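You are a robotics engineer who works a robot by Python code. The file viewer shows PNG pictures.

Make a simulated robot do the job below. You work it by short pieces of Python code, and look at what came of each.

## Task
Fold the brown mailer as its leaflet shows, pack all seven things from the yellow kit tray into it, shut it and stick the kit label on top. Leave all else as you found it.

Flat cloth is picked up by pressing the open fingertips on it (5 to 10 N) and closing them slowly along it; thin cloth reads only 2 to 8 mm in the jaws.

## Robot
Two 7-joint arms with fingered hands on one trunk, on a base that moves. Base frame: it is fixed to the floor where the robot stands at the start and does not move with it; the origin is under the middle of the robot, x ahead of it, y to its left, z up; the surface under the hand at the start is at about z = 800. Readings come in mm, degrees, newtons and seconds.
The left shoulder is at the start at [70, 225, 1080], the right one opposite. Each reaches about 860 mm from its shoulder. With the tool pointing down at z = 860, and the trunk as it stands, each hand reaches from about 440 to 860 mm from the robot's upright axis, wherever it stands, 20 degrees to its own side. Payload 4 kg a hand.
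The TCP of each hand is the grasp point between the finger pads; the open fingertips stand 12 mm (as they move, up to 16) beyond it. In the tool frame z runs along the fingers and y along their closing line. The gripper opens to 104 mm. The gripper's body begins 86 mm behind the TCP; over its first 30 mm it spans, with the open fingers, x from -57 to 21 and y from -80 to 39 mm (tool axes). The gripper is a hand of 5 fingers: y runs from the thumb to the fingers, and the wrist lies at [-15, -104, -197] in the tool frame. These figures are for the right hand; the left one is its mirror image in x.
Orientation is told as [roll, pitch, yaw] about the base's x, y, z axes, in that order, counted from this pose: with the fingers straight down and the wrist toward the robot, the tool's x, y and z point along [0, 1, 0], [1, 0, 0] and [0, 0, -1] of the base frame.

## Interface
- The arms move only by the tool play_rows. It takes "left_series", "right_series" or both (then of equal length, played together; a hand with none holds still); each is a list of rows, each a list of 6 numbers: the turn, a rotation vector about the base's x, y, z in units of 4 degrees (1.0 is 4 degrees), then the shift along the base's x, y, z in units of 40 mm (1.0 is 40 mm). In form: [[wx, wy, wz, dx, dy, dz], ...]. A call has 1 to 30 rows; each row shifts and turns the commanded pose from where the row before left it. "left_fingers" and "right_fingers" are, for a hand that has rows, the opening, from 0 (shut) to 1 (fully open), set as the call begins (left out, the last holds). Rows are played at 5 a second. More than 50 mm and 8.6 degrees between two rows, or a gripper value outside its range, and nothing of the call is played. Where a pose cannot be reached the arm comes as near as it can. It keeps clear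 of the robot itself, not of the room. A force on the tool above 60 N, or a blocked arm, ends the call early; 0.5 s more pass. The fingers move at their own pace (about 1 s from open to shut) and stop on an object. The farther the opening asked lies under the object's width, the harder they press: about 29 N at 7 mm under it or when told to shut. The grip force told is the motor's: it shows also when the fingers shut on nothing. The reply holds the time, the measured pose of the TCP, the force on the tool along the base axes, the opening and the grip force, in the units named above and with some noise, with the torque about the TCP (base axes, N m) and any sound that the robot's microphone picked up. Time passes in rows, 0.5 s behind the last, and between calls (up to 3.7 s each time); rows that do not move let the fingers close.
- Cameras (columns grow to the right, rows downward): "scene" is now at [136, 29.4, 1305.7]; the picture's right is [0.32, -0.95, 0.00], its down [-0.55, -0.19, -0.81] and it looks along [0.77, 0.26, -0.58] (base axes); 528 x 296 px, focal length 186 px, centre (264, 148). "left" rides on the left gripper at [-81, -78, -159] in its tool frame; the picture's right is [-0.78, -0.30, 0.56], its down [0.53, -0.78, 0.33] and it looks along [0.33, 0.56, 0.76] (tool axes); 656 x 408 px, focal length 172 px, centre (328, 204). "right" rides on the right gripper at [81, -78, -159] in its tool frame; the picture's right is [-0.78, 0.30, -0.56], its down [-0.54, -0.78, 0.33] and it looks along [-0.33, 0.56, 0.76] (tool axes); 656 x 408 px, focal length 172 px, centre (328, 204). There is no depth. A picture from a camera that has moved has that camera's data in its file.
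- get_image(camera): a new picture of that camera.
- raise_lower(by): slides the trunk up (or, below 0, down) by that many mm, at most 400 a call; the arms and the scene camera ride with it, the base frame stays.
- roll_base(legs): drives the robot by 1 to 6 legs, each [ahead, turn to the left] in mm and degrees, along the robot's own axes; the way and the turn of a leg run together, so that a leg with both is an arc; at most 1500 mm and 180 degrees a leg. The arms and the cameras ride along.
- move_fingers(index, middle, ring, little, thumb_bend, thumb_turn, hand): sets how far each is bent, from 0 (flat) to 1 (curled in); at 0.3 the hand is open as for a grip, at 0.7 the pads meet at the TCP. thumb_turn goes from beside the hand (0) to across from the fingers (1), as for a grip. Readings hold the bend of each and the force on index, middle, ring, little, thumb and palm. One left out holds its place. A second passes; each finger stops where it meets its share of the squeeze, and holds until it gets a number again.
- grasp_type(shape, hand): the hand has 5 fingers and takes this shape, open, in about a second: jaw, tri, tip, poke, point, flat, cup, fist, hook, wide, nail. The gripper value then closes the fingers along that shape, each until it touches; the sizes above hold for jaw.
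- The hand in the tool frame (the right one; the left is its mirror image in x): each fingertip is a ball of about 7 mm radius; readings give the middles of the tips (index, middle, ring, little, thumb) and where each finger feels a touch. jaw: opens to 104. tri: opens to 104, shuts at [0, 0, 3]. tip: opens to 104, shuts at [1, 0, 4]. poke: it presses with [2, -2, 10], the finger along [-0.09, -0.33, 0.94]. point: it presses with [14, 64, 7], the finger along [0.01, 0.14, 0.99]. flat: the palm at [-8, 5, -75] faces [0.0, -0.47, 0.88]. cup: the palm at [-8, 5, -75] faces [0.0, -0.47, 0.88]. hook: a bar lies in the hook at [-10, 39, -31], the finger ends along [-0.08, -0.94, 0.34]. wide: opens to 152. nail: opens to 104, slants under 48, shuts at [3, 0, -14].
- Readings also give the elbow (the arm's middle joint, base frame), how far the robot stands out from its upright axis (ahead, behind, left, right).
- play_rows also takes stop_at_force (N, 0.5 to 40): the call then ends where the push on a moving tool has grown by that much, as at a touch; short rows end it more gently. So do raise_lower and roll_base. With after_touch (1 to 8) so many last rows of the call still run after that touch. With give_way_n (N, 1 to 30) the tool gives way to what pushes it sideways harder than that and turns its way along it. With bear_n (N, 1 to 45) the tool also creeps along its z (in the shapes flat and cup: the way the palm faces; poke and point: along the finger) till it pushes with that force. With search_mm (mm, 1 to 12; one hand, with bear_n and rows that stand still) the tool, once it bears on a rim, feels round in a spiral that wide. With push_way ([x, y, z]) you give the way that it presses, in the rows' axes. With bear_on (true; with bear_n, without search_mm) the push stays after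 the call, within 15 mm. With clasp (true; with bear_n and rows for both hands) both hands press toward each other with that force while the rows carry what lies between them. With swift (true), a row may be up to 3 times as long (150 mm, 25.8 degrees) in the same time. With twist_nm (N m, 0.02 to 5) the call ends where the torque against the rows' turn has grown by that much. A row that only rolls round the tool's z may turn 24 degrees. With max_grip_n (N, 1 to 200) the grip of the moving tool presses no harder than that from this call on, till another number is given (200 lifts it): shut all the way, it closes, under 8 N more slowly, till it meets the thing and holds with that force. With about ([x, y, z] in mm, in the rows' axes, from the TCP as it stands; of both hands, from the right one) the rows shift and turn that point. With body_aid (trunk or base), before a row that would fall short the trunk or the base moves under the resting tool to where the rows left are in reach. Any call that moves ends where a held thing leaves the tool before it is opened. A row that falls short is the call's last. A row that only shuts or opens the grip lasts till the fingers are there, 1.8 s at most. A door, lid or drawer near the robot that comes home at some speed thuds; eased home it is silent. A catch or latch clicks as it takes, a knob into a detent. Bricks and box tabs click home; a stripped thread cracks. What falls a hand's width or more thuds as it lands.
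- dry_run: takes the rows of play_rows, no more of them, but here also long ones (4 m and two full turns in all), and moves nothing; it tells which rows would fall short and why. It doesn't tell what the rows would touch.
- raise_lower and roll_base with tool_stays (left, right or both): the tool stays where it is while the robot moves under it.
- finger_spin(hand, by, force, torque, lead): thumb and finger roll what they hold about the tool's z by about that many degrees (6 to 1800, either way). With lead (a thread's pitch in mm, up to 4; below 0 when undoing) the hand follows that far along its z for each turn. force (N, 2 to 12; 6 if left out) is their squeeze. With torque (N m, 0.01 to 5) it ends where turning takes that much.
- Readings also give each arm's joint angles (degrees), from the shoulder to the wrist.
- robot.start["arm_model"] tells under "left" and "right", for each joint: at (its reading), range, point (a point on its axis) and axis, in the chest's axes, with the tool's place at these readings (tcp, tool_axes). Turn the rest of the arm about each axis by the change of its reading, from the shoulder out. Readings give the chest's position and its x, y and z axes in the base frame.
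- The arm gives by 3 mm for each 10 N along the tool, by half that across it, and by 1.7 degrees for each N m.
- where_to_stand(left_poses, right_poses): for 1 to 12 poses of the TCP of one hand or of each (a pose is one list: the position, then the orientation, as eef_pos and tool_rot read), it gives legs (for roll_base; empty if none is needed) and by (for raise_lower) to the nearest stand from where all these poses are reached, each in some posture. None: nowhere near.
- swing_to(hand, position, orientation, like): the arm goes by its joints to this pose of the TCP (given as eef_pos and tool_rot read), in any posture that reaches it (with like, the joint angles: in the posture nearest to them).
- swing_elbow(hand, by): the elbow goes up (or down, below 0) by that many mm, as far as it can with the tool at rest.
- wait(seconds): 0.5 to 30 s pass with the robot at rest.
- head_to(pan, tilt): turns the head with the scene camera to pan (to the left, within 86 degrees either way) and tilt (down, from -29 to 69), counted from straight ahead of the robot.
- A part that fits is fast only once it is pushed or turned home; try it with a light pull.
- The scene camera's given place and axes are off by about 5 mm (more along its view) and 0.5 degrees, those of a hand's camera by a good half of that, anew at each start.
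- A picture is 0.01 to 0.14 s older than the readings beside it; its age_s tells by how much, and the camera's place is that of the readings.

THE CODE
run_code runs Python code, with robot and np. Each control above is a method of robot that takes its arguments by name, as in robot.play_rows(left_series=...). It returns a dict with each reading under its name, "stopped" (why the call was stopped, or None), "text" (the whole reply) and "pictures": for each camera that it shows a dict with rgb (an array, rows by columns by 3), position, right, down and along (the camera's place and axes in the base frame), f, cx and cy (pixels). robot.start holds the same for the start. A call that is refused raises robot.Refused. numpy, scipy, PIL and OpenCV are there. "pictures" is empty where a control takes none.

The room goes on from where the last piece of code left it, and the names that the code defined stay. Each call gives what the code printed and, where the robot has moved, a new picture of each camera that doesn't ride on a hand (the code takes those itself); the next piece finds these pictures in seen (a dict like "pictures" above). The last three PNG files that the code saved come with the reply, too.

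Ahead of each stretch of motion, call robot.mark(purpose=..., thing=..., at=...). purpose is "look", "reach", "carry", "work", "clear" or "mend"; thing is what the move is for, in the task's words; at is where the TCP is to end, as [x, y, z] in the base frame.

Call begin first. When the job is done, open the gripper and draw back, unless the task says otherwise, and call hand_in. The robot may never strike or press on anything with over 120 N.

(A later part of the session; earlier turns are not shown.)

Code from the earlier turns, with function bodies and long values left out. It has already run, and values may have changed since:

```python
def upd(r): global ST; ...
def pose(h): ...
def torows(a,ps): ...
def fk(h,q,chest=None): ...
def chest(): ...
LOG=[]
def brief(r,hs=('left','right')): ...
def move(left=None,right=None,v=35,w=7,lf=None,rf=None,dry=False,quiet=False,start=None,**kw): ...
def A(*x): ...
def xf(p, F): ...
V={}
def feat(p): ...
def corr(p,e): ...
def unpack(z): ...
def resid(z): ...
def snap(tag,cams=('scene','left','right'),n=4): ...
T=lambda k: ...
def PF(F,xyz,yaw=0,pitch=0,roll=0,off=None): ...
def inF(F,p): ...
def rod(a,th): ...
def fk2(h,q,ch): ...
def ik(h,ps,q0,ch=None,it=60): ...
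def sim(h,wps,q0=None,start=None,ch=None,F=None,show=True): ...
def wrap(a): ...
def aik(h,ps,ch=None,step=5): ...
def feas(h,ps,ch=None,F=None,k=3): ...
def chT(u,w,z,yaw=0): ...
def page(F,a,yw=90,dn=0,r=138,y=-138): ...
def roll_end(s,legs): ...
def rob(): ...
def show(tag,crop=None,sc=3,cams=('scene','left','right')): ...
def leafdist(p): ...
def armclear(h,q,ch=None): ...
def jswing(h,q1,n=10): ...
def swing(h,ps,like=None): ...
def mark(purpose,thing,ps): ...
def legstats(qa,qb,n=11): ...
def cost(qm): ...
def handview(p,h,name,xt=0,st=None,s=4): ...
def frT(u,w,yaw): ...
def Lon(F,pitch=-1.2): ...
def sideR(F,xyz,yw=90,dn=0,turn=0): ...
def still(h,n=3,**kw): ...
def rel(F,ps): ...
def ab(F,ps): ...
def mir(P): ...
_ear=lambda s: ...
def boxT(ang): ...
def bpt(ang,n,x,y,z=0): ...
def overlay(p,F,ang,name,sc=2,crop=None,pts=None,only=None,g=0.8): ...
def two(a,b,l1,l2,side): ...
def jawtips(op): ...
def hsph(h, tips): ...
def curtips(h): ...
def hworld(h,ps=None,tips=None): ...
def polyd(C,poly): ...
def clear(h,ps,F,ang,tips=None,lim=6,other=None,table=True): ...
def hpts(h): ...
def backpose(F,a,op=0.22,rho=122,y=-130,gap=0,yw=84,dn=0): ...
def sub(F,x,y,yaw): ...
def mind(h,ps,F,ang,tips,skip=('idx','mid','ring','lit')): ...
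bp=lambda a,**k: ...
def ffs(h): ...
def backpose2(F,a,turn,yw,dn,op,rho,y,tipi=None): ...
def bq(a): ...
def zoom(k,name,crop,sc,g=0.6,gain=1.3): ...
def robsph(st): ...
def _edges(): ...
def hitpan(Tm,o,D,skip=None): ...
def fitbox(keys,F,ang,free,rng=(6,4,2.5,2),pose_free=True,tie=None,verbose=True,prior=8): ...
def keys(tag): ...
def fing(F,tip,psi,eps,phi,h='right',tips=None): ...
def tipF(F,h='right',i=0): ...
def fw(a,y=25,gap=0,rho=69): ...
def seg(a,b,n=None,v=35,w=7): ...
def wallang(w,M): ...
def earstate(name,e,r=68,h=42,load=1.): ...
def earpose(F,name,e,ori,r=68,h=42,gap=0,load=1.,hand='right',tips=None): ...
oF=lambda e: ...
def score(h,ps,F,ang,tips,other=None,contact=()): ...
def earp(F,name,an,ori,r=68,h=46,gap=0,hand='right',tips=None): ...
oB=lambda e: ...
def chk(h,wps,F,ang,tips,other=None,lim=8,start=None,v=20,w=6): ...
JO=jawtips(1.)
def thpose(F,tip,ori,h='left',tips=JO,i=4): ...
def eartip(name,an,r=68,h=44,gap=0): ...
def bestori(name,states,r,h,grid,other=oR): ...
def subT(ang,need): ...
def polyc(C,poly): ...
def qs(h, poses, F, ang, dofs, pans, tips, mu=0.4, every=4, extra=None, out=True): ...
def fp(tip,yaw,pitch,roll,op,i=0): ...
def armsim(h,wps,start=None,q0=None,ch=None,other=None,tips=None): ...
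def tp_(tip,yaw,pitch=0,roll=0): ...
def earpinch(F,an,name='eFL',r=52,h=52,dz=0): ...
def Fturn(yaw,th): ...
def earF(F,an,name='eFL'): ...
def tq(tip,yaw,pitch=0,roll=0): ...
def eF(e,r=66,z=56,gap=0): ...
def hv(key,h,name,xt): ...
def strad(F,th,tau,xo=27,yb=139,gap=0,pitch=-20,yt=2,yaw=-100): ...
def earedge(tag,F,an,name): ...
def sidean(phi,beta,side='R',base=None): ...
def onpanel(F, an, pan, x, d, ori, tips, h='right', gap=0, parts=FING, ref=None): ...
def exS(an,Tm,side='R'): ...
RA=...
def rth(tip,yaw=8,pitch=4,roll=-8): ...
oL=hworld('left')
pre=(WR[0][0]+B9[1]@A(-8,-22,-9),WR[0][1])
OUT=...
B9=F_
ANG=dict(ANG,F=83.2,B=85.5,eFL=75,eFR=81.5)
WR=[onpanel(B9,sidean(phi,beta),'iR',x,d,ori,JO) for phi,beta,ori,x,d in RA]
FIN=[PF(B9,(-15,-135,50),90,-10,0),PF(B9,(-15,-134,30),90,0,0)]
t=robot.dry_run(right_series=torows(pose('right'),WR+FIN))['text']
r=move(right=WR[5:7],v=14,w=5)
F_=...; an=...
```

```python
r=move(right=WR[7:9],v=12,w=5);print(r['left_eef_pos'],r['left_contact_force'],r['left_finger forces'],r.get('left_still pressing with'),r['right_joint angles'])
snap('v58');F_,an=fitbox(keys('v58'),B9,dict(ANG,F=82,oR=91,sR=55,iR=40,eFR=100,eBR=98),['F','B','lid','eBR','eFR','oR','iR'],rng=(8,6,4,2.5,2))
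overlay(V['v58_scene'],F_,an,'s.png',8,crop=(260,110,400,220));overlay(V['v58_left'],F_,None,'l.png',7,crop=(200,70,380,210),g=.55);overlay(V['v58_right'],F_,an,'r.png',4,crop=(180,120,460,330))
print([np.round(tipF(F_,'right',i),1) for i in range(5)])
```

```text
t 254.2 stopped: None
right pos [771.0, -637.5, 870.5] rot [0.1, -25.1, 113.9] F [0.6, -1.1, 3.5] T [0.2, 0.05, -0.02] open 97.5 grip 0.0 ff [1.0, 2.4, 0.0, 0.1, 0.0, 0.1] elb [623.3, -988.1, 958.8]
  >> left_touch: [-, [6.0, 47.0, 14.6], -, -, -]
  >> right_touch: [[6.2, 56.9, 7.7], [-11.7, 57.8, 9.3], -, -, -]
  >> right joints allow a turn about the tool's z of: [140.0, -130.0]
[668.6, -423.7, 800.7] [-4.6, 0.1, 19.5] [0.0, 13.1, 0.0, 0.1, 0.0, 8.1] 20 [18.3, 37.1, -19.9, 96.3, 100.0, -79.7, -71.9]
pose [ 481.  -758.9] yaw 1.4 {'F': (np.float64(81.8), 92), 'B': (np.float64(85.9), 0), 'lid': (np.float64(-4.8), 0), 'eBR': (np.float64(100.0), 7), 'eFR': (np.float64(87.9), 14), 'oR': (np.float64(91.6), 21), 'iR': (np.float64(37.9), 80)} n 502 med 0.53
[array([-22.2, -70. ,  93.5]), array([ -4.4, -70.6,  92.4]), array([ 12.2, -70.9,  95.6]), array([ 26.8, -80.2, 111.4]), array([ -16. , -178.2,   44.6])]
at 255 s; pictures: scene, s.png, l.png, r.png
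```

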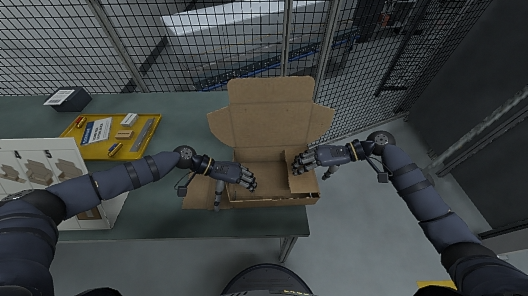

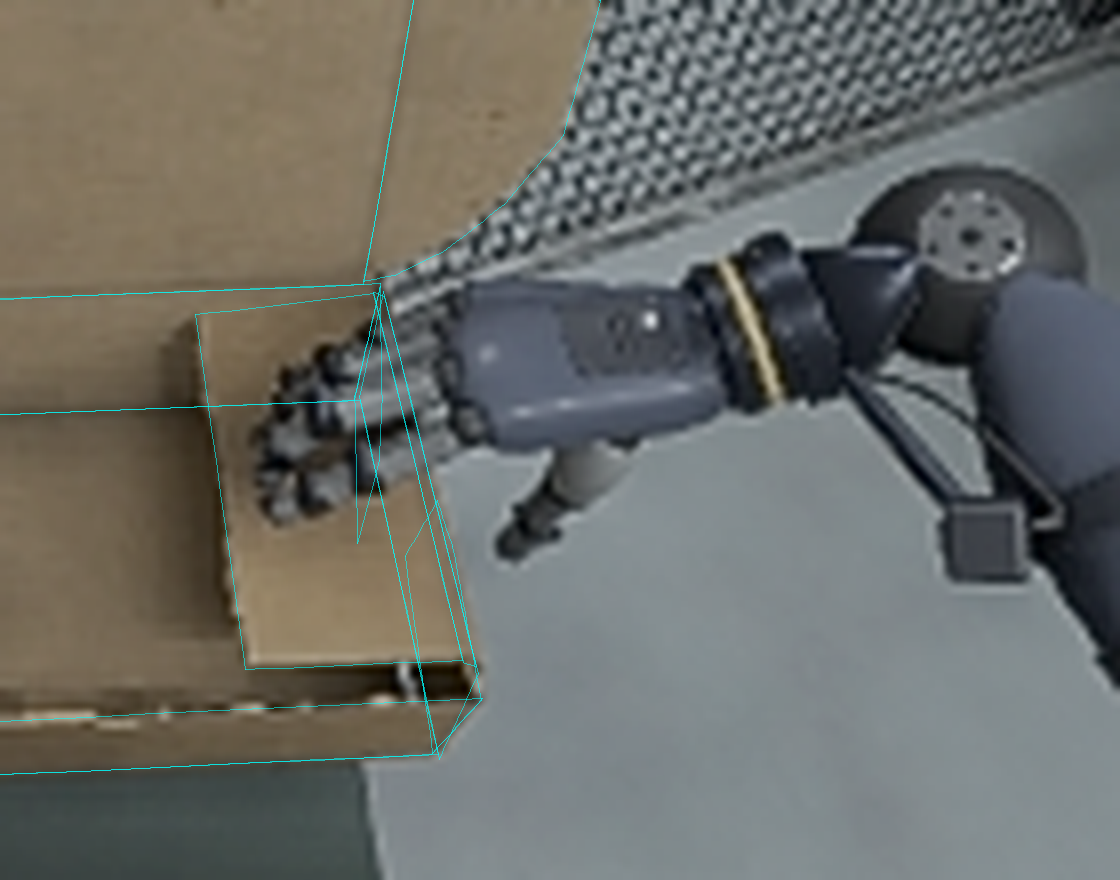

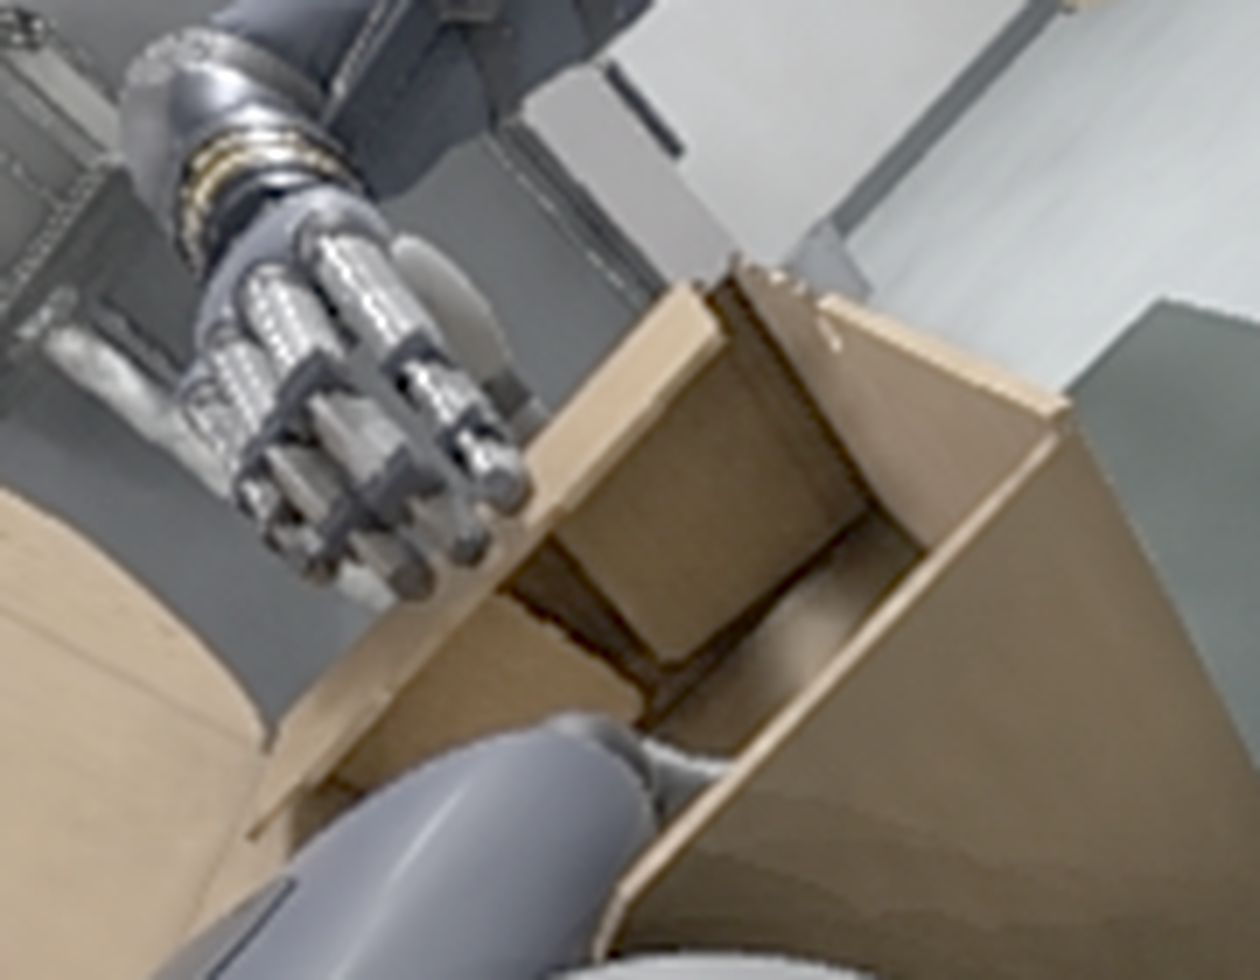

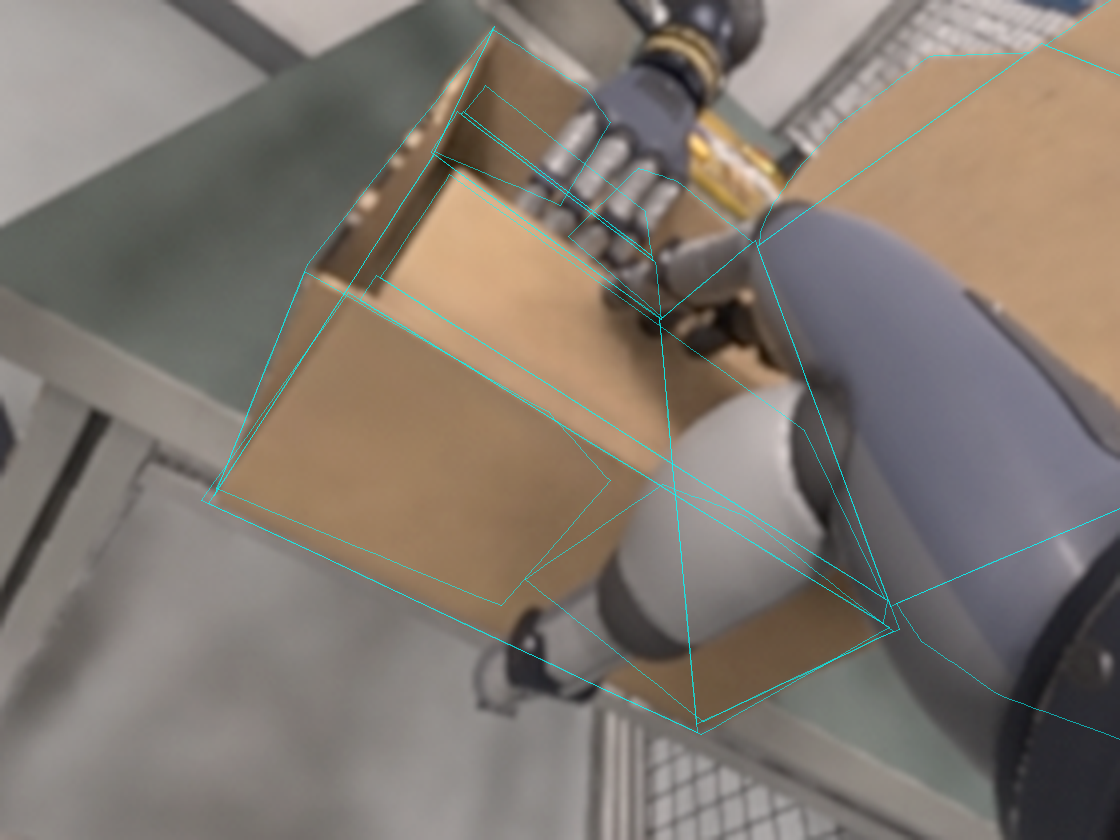

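```python
B9=frT(481.1,-759.3,1.5)
def sq(F,op,pitch,zt,yt=-148.3,x=-16,h='right'):
    s=1 if h=='right' else -1
    return thpose(F,(x,s*yt,zt),(90*s,pitch,0),h,jawtips(op),4)
def rep(F,h='right'): print('   tips',[list(np.round(tipF(F,h,i),1)) for i in (0,1,2,4)],'ff',ST[h+'_finger forces'],'F',np.round(F[1].T@A(*ST[h+'_contact_force']),1),'op',ST[h+'_opening'],[l for l in ST['text'].split('\n') if 'sound' in l or 'heard' in l or 'click' in l])
p,R=pose('right')
mark('work','right inner wall of the mailer',sq(B9,.1,0,26))
r=move(right=[(p+B9[1]@A(0,1,-5),R,3)],rf=.64,max_grip_n=30,quiet=True);rep(B9)
if ST['right_opening']<78:
    r=move(right=[sq(B9,.64,-23,38,-149)+(3,)],quiet=True);rep(B9)
    r=move(right=[sq(B9,.51,-17,30)+(4,)],rf=.51,quiet=True);rep(B9)
snap('v59');F_,an=fitbox(keys('v59'),B9,dict(ANG,F=84,oR=90,sR=75,iR=58,eFR=92,eBR=92),['F','B','lid','oR','iR'],rng=(8,6,4,2.5,2))
overlay(V['v59_scene'],F_,an,'s.png',8,crop=(260,110,400,220));overlay(V['v59_left'],F_,None,'l.png',7,crop=(200,70,380,210),g=.55);overlay(V['v59_right'],F_,an,'r.png',4,crop=(180,120,460,330))
```

```text
tips [[np.float64(-22.2), np.float64(-76.7), np.float64(80.5)], [np.float64(-4.9), np.float64(-75.2), np.float64(80.8)], [np.float64(11.2), np.float64(-80.9), np.float64(82.0)], [np.float64(-15.4), np.float64(-152.9), np.float64(44.5)]] ff [2.4, 0.5, 0.3, 0.1, 0.1, 0.0] F [0.3 2.3 2.1] op 73.7 []
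   tips [[np.float64(-21.5), np.float64(-74.8), np.float64(67.6)], [np.float64(-4.5), np.float64(-76.4), np.float64(68.3)], [np.float64(12.2), np.float64(-76.0), np.float64(72.5)], [np.float64(-15.5), np.float64(-151.3), np.float64(36.8)]] ff [1.5, 1.1, 0.0, 0.0, 0.0, 0.1] F [-0.8  0.1  3.1] op 67.4 []
   tips [[np.float64(-22.7), np.float64(-83.2), np.float64(49.4)], [np.float64(-5.5), np.float64(-82.6), np.float64(49.0)], [np.float64(11.1), np.float64(-83.8), np.float64(53.0)], [np.float64(-16.8), np.float64(-146.7), np.float64(31.7)]] ff [1.4, 1.4, 0.1, 0.1, 3.8, 0.0] F [-0.5 -1.9  3.9] op 51.1 []
pose [ 480.7 -759.7] yaw 1.5 {'F': (np.float64(83.5), 88), 'B': (np.float64(85.8), 0), 'lid': (np.float64(-4.3), 0), 'oR': (np.float64(90.8), 16), 'iR': (np.float64(60.2), 37)} n 404 med 0.67
at 258 s; pictures: scene, s.png, l.png, r.png
```

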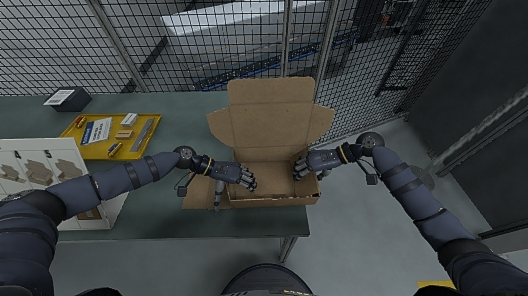

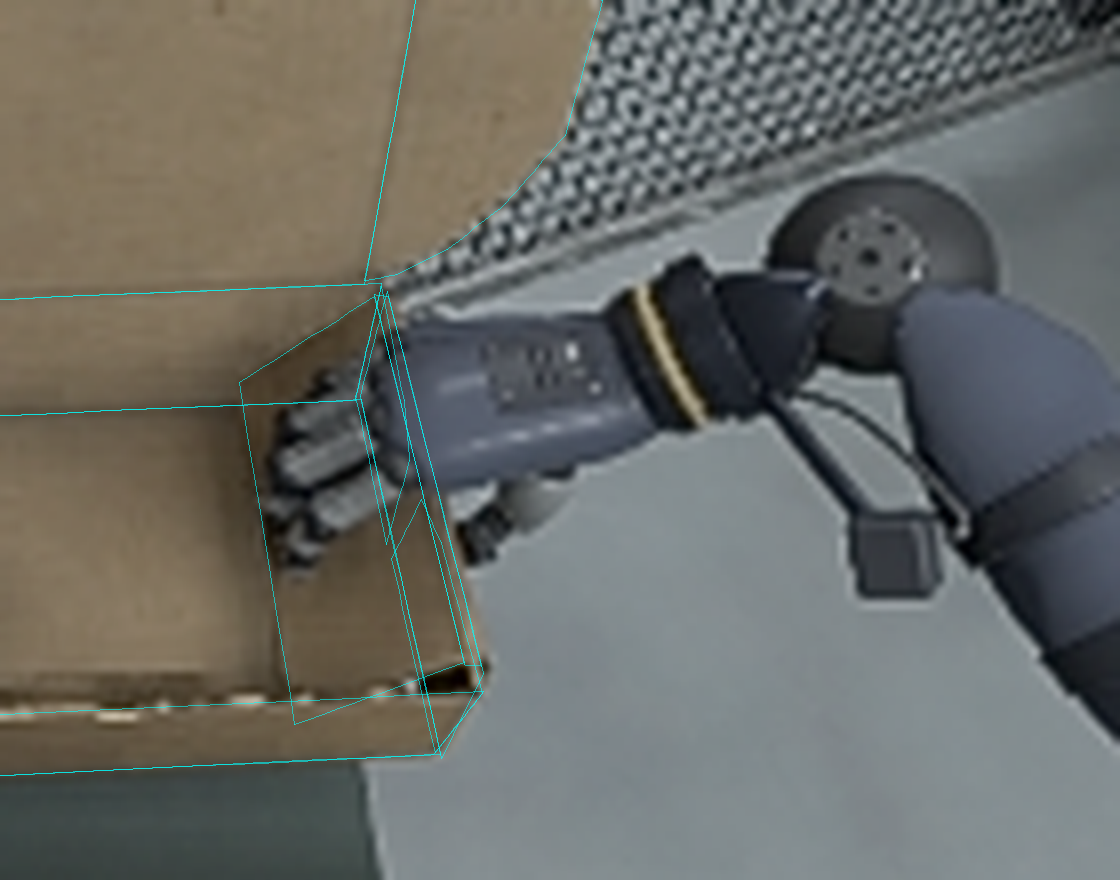

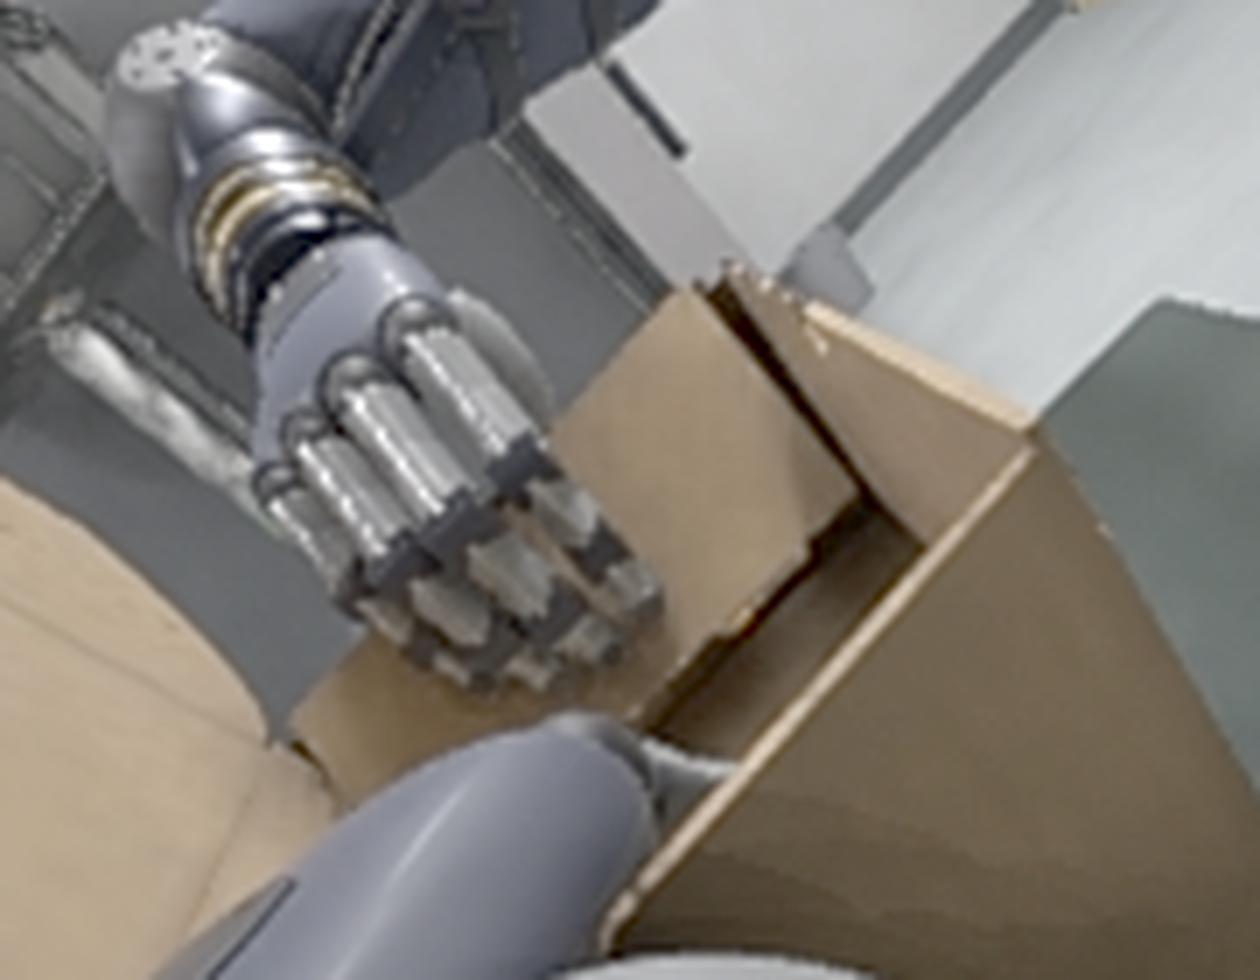

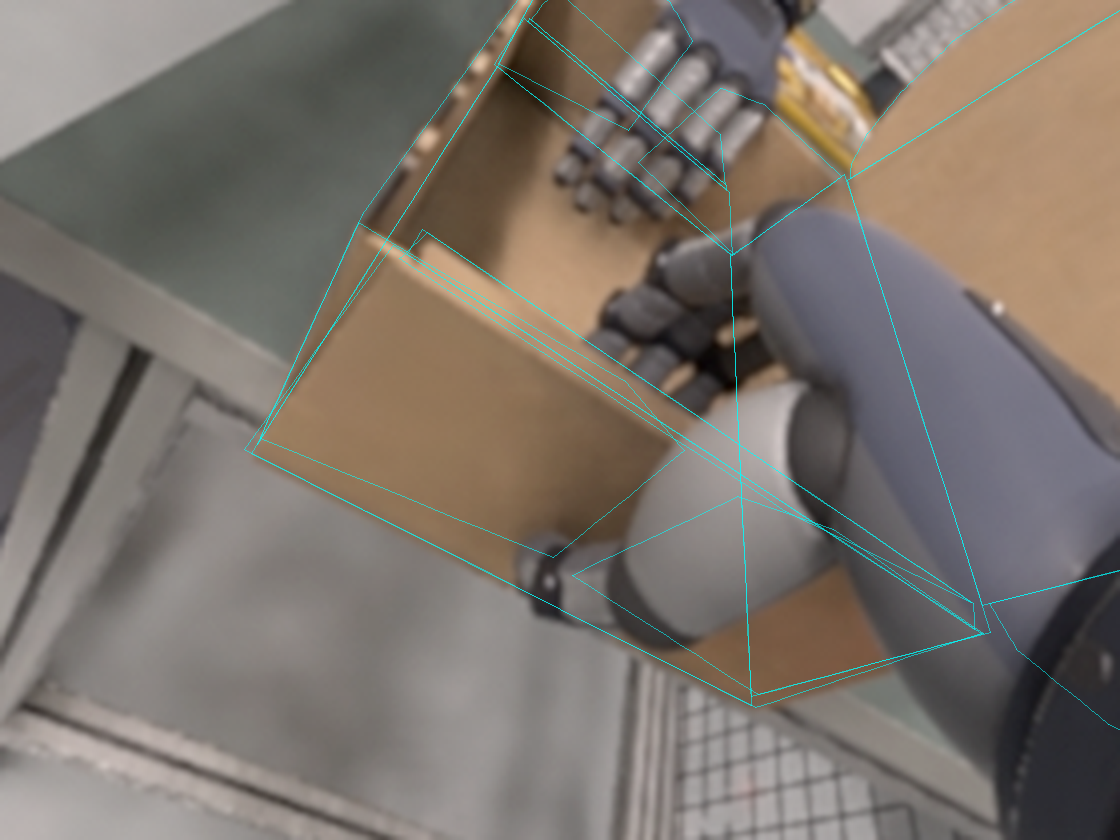

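```python
def rep(F,h='right'): print('   tips',[np.round(tipF(F,h,i),1).tolist() for i in (0,1,2,4)],'ff',ST[h+'_finger forces'],'F',np.round(F[1].T@A(*ST[h+'_contact_force']),1),'op',ST[h+'_opening'],'grip',ST[h+'_grasp_force'],[l for l in ST['text'].split('\n') if not l.startswith(('time','left_','right_','trunk travel','robot x','stands out','chest','head pan','left joints','right joints'))])
r=move(right=[sq(B9,.35,-8,31,-147.5)+(4,)],rf=.35,quiet=True);rep(B9)
r=move(right=[sq(B9,.2,-2,30,-147)+(4,)],rf=.2,quiet=True);rep(B9)
snap('v60');F_,an=fitbox(keys('v60'),B9,dict(ANG,F=84,oR=90,sR=75,iR=92,eFR=91,eBR=91),['F','B','lid','oR','iR'],rng=(6,4,2.5,2))
overlay(V['v60_scene'],F_,an,'s.png',8,crop=(260,110,400,220));overlay(V['v60_left'],F_,None,'l.png',7,crop=(200,70,380,210),g=.55);overlay(V['v60_right'],F_,None,'r.png',4,crop=(180,120,460,330))
```

```text
tips [[-22.3, -102.9, 36.3], [-4.8, -103.1, 35.8], [10.6, -99.2, 39.1], [-16.0, -145.9, 31.2]] ff [2.4, 1.0, 0.0, 0.0, 11.3, 0.1] F [ 0.1 -7.4  1.7] op 33.3 grip 9.8 []
   tips [[-22.3, -116.4, 31.5], [-5.8, -116.1, 32.1], [9.8, -112.9, 36.2], [-16.8, -143.9, 31.9]] ff [2.4, 0.8, 0.0, 0.0, 11.0, 0.1] F [ 0.  -8.   2.6] op 19.4 grip 6.6 []
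pose [ 481.4 -757.4] yaw 1.1 {'F': (np.float64(84.6), 77), 'B': (np.float64(86.8), 0), 'lid': (np.float64(-4.3), 0), 'oR': (np.float64(92.1), 16), 'iR': (np.float64(90.2), 5)} n 376 med 0.57
at 261 s; pictures: scene, s.png, l.png, r.png
```

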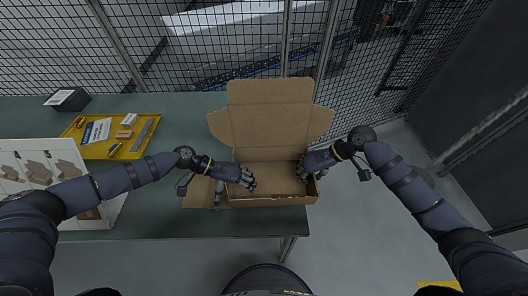

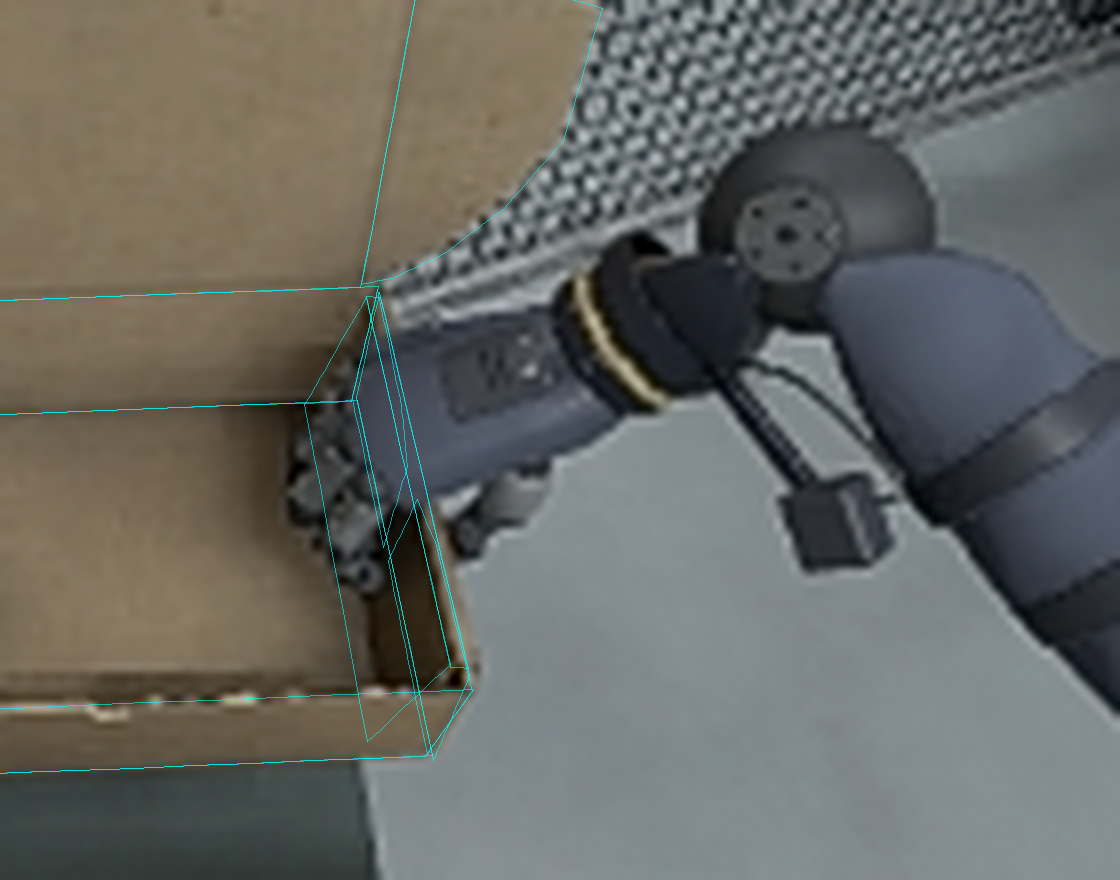

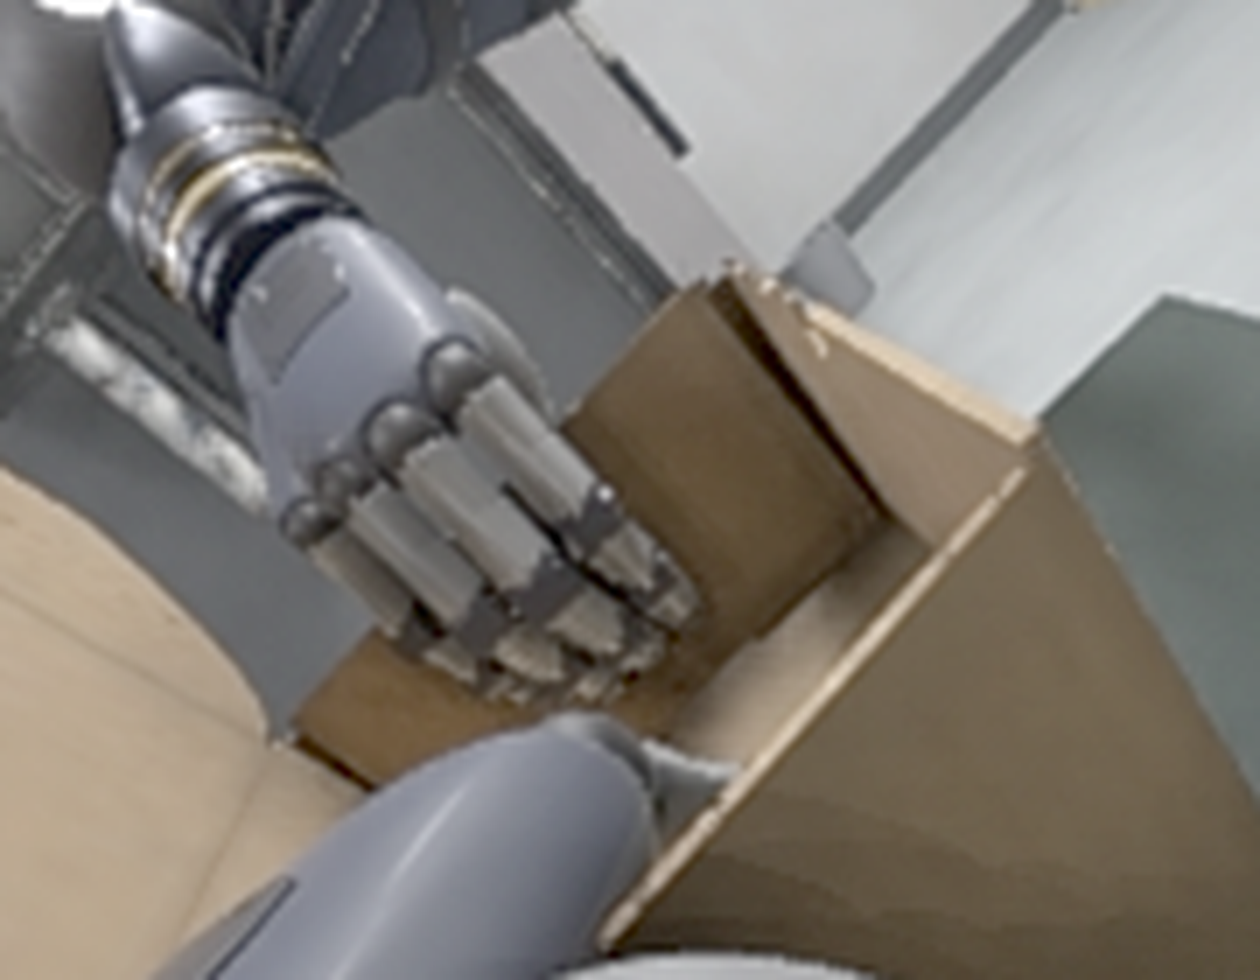

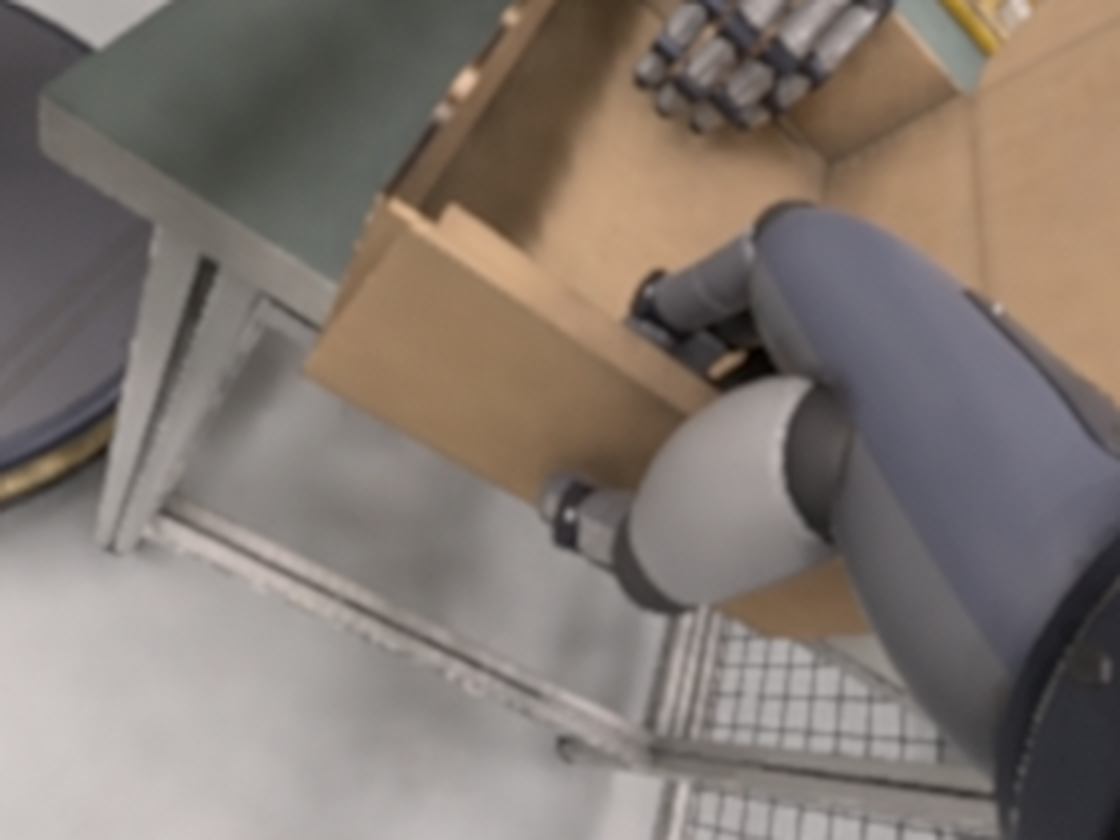

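```python
B9=F_
print(np.round(inF(B9,pose('right')[0]),1),ST['right_fingertips'])
p,R=pose('right');tg=inF(B9,p);tg[1]=-135.5
r=move(right=[PF(B9,tg,90,0,0)+(2,),PF(B9,tg,90,0,0)+(4,)],rf=0.0,quiet=True);rep(B9);print(r['text'])
```

```text
[ -15.7 -132.6   34. ] [[5.8, 14.0, 3.0], [-10.7, 14.3, 2.4], [-26.3, 17.6, -1.6], [-43.6, 15.9, -11.9], [0.4, -13.5, 1.6]]
   tips [[-20.3, -126.5, 29.7], [-4.0, -125.6, 30.2], [13.1, -124.8, 34.2], [-14.6, -144.8, 32.3]] ff [9.7, 4.8, 0.9, 0.2, 24.6, 0.0] F [-0.7 -8.8  1.8] op 9.6 grip 28.8 []
time: 262.6
left_eef_pos: [669.2, -423.7, 798.2]
left_tool_rot: [1.5, -19.1, -76.3]
left_contact_force: [-3.3, 2.6, 19.1]
left_mean force: [-4.24, 2.74, 19.13]
left_still pressing with: 20
left_torque: [-0.31, -0.72, 0.11]
left_opening: 117.1
left_grasp_force: 10.6
left_shape: fingers
left_bend: [0.42, 0.41, 0.45, 0.54, 0.34, 0.34]
left_finger forces: [0.1, 14.4, 0.0, 0.0, 0.0, 6.5]
left_fingertips: [[-6.2, 44.3, 4.6], [10.0, 45.2, 4.2], [26.8, 40.0, -0.5], [43.2, 29.8, -11.9], [-89.2, -51.8, -38.0]]
left_touch: [-, [6.5, 46.4, 11.1], -, -, -]
left_joint angles: [49.2, 47.2, -79.4, 93.0, 120.9, -46.3, -84.1]
left_elbow: [374.1, -149.2, 1055.5]
right_eef_pos: [774.8, -645.5, 833.1]
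right_tool_rot: [-0.1, -0.1, 113.6]
right_contact_force: [2.9, -8.3, 1.8]
right_mean force: [2.61, -8.46, 1.01]
right_torque: [0.02, 0.01, 0.0]
right_opening: 9.6
right_grasp_force: 28.8
right_shape: jaw
right_bend: [0.7, 0.69, 0.68, 0.69, 0.66, 1.0]
right_finger forces: [9.7, 4.8, 0.9, 0.2, 24.6, 0.0]
right_fingertips: [[5.2, 8.8, 3.4], [-11.1, 9.6, 2.9], [-28.2, 10.4, -1.0], [-42.4, 10.6, -12.4], [-0.4, -9.5, 0.8]]
right_touch: [[5.4, 5.4, 2.5], [-11.0, 4.7, 3.0], [-28.8, 5.3, -0.6], -, [0.1, -3.8, 0.7]]
right_joint angles: [25.8, 37.9, -32.6, 102.2, 76.9, -82.0, -56.5]
right_elbow: [650.2, -980.6, 973.1]
right joints allow a turn about the tool's z of: [160.0, -150.0]
trunk travel left (down, up): [-703.0, 237.0]
robot x, y, heading: [307.1, -663.5, 21.6]
stands out: [513.0, 270.0, 526.0, 501.0]
chest position: [303.4, -665.2, 1209.0]
chest axes: [[0.9289, 0.3703, 0.0024], [-0.3703, 0.9289, 0.001], [-0.0019, -0.0018, 1.0]]
head pan, tilt: [0.0, 51.9]
at 263 s; pictures: scene
```

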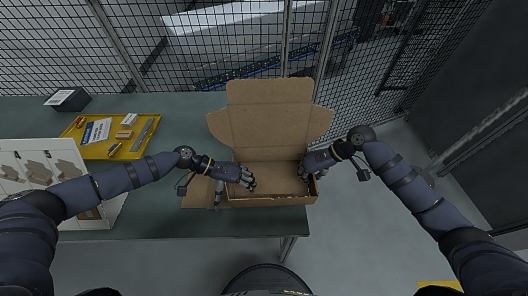

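```python
print(set(k for l in LOG for k in l.keys())-set(ST.keys()))
p,R=pose('right')
r=move(right=[(p+B9[1]@A(0,-2,0),R,1),(p+B9[1]@A(0,-2,0),R,5)],bear_n=22,push_way=[0,0,-1],quiet=True);rep(B9);print(r['left_contact_force'],r['left_finger forces'])
snap('v61');F_,an=fitbox(keys('v61'),B9,dict(ANG,F=85,oR=90,sR=80,iR=100,eFR=90,eBR=90),['F','B','lid','oR'],rng=(6,4,2.5,2))
overlay(V['v61_scene'],F_,None,'s.png',8,crop=(260,110,400,220));overlay(V['v61_left'],F_,None,'l.png',7,crop=(200,70,380,210),g=.55);overlay(V['v61_right'],F_,None,'r.png',4,crop=(180,120,460,330))
```

```text
{'stopped in row 1 (left hand)', "left joints allow a turn about the tool's z of", 'right_still pressing with', 'stopped in row 6 (left hand)'}
   tips [[-19.8, -126.7, 29.5], [-3.2, -125.9, 28.3], [12.2, -125.1, 33.2], [-13.9, -145.1, 30.1]] ff [13.0, 6.3, 2.1, 0.3, 31.0, 0.1] F [-2.  -9.3 22.4] op 10.4 grip 29.3 []
[-2.7, 3.2, 21.0] [0.2, 13.8, 0.0, 0.1, 0.0, 7.2]
pose [ 481.8 -755.8] yaw 1.0 {'F': (np.float64(84.5), 85), 'B': (np.float64(86.6), 0), 'lid': (np.float64(-3.7), 0), 'oR': (np.float64(89.3), 16)} n 403 med 0.85
at 264 s; pictures: scene, s.png, l.png, r.png
```

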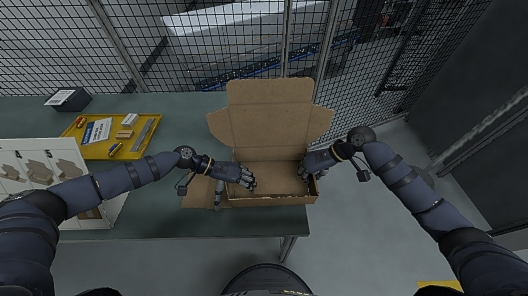

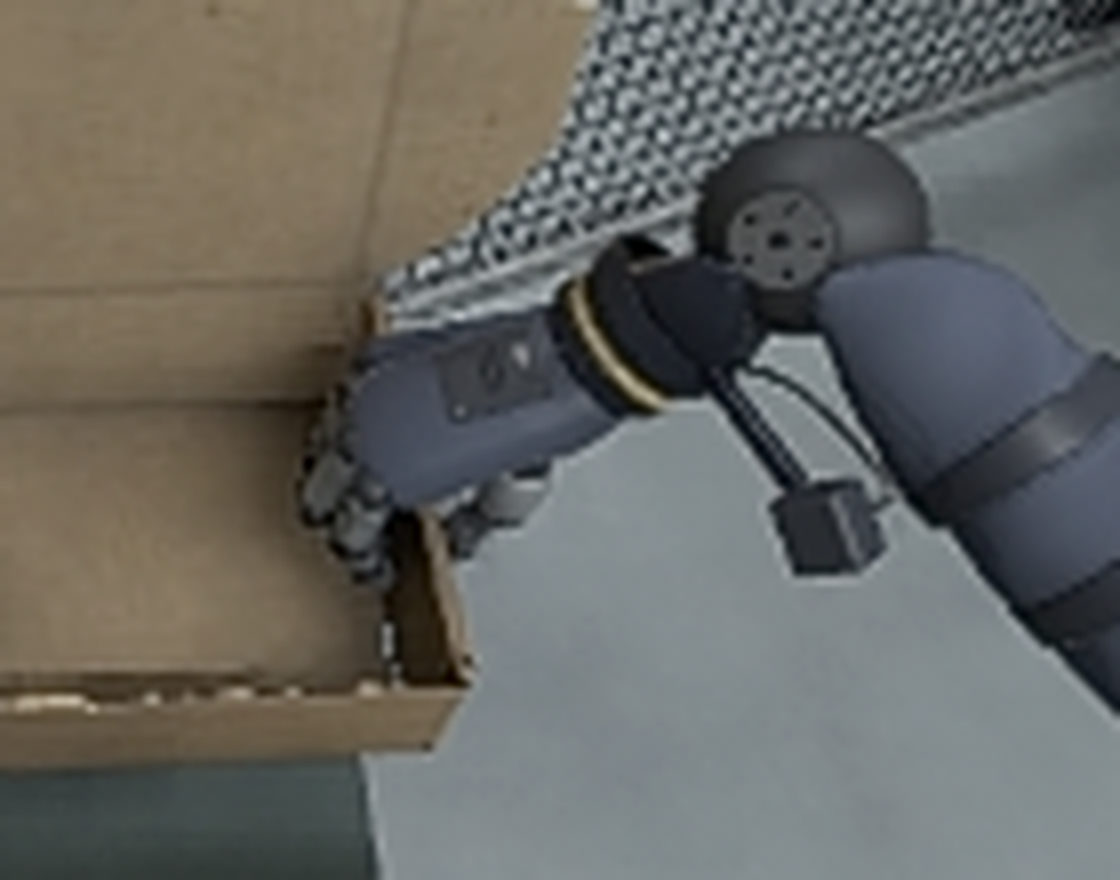

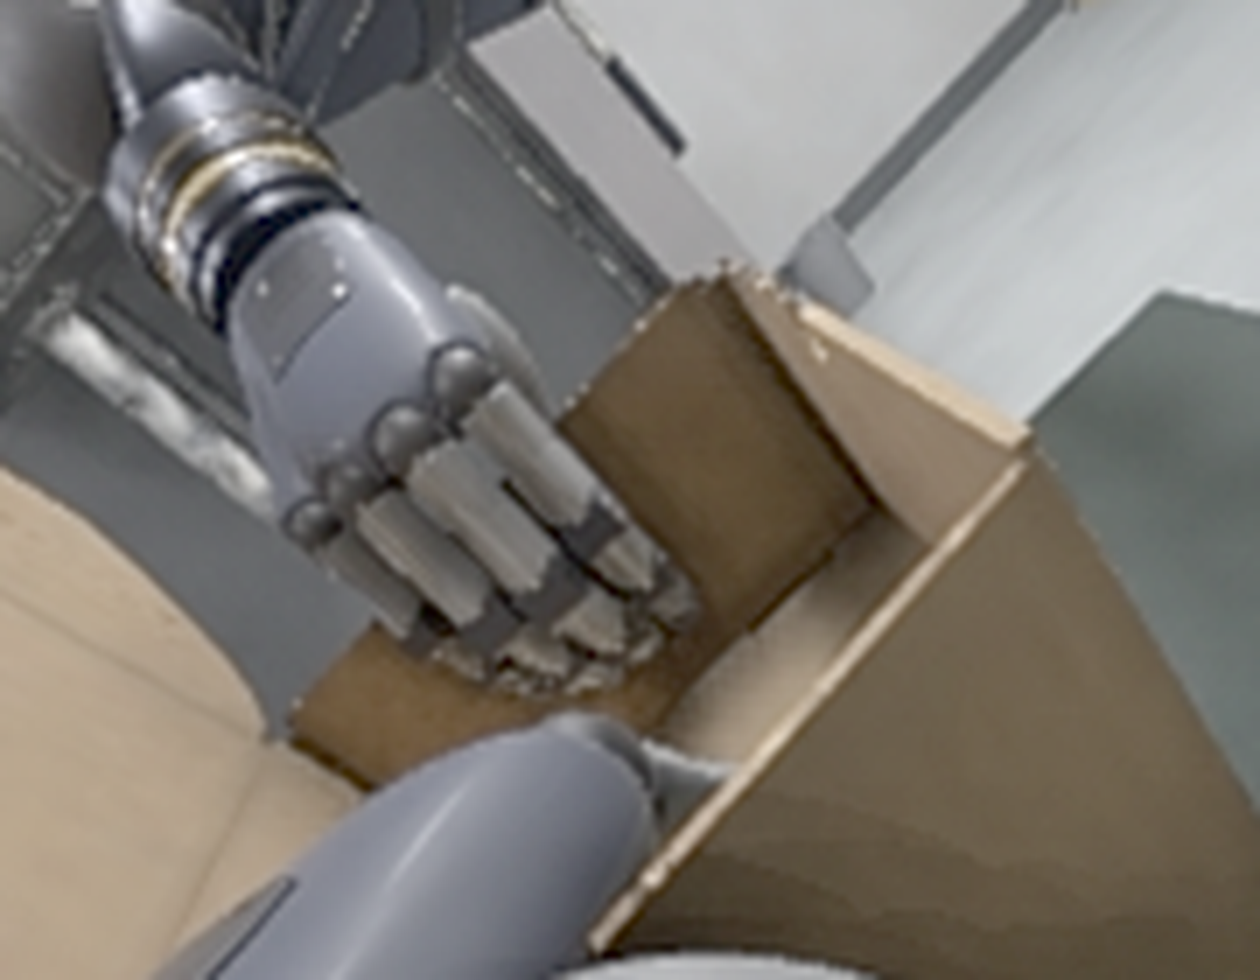

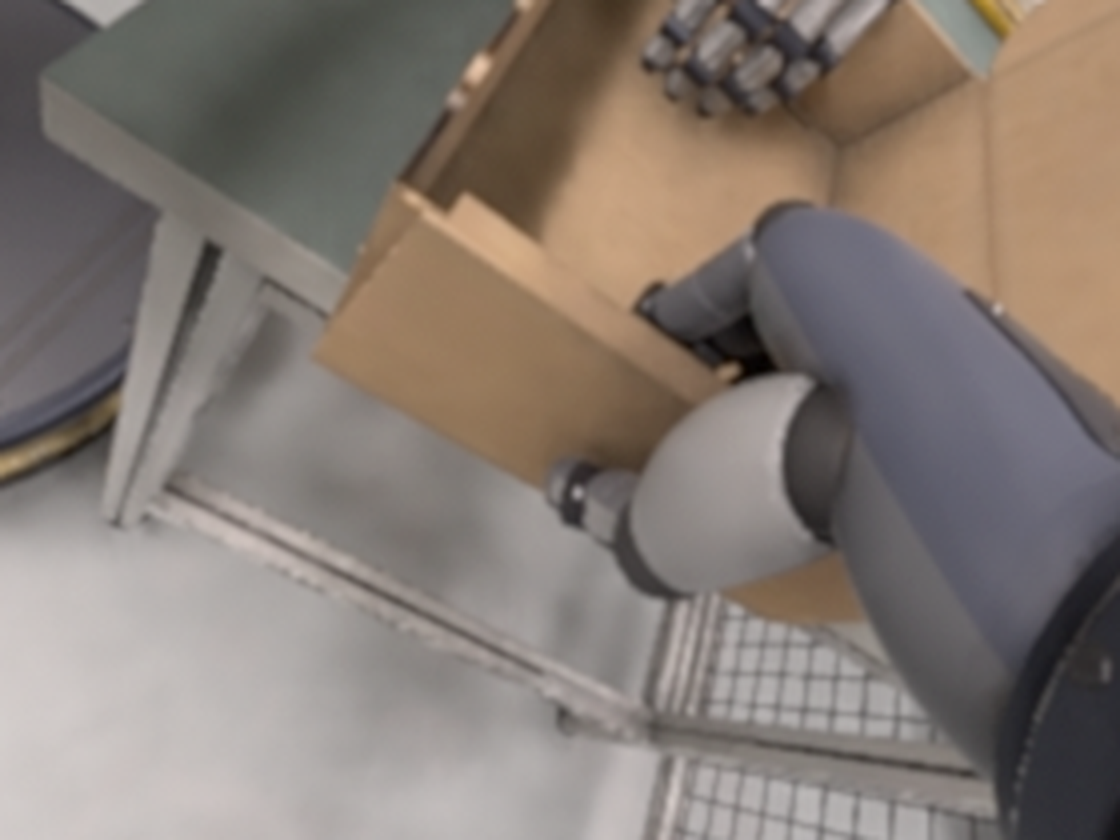

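```python
import inspect
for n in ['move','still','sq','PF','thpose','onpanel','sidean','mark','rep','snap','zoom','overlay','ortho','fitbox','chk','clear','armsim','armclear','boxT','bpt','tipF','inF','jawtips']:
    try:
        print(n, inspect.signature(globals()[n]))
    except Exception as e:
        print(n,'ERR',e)
print(ANG)
print(RA)
print(F_)
print(ST.keys())
snap('v62')
print([k for k in V if k.startswith('v62')])
```

```text
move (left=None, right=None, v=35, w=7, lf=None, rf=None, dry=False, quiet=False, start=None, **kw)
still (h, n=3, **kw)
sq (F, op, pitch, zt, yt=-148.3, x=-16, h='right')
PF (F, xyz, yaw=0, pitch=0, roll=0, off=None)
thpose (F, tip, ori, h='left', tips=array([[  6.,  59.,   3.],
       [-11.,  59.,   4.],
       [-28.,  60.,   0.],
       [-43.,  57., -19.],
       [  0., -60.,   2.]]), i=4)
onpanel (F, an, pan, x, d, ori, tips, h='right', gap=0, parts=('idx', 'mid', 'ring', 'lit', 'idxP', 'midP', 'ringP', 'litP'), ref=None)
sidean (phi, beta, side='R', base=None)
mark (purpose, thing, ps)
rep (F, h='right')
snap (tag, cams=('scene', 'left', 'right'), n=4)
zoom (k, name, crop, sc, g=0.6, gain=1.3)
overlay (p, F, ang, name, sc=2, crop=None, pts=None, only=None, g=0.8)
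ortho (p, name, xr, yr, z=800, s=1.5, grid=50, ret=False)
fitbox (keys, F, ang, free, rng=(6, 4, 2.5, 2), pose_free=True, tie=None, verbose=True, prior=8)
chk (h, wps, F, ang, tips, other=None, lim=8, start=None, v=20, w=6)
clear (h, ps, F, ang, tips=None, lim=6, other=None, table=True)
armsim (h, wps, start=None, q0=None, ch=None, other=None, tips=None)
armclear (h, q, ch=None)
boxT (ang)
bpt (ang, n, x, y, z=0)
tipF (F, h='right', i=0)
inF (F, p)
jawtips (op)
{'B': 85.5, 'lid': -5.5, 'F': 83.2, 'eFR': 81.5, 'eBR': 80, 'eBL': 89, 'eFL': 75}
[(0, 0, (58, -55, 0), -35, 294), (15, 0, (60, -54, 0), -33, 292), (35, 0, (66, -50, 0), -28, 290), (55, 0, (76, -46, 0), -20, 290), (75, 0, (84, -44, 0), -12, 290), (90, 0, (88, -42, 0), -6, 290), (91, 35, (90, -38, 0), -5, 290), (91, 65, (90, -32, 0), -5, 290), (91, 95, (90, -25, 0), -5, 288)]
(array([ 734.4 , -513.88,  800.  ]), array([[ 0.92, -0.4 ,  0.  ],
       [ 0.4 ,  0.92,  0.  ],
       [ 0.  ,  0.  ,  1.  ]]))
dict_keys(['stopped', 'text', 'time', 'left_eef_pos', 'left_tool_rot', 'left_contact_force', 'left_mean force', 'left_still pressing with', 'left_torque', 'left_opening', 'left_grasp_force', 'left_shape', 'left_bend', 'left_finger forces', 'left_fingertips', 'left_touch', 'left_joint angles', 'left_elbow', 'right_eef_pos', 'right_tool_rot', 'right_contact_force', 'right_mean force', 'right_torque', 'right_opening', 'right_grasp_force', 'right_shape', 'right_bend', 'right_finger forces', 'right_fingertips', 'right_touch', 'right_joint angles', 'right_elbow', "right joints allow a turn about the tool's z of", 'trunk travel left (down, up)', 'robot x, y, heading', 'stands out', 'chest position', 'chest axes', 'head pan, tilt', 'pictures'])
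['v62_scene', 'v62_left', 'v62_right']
at 264 s; pictures: none, as the robot has not moved
```

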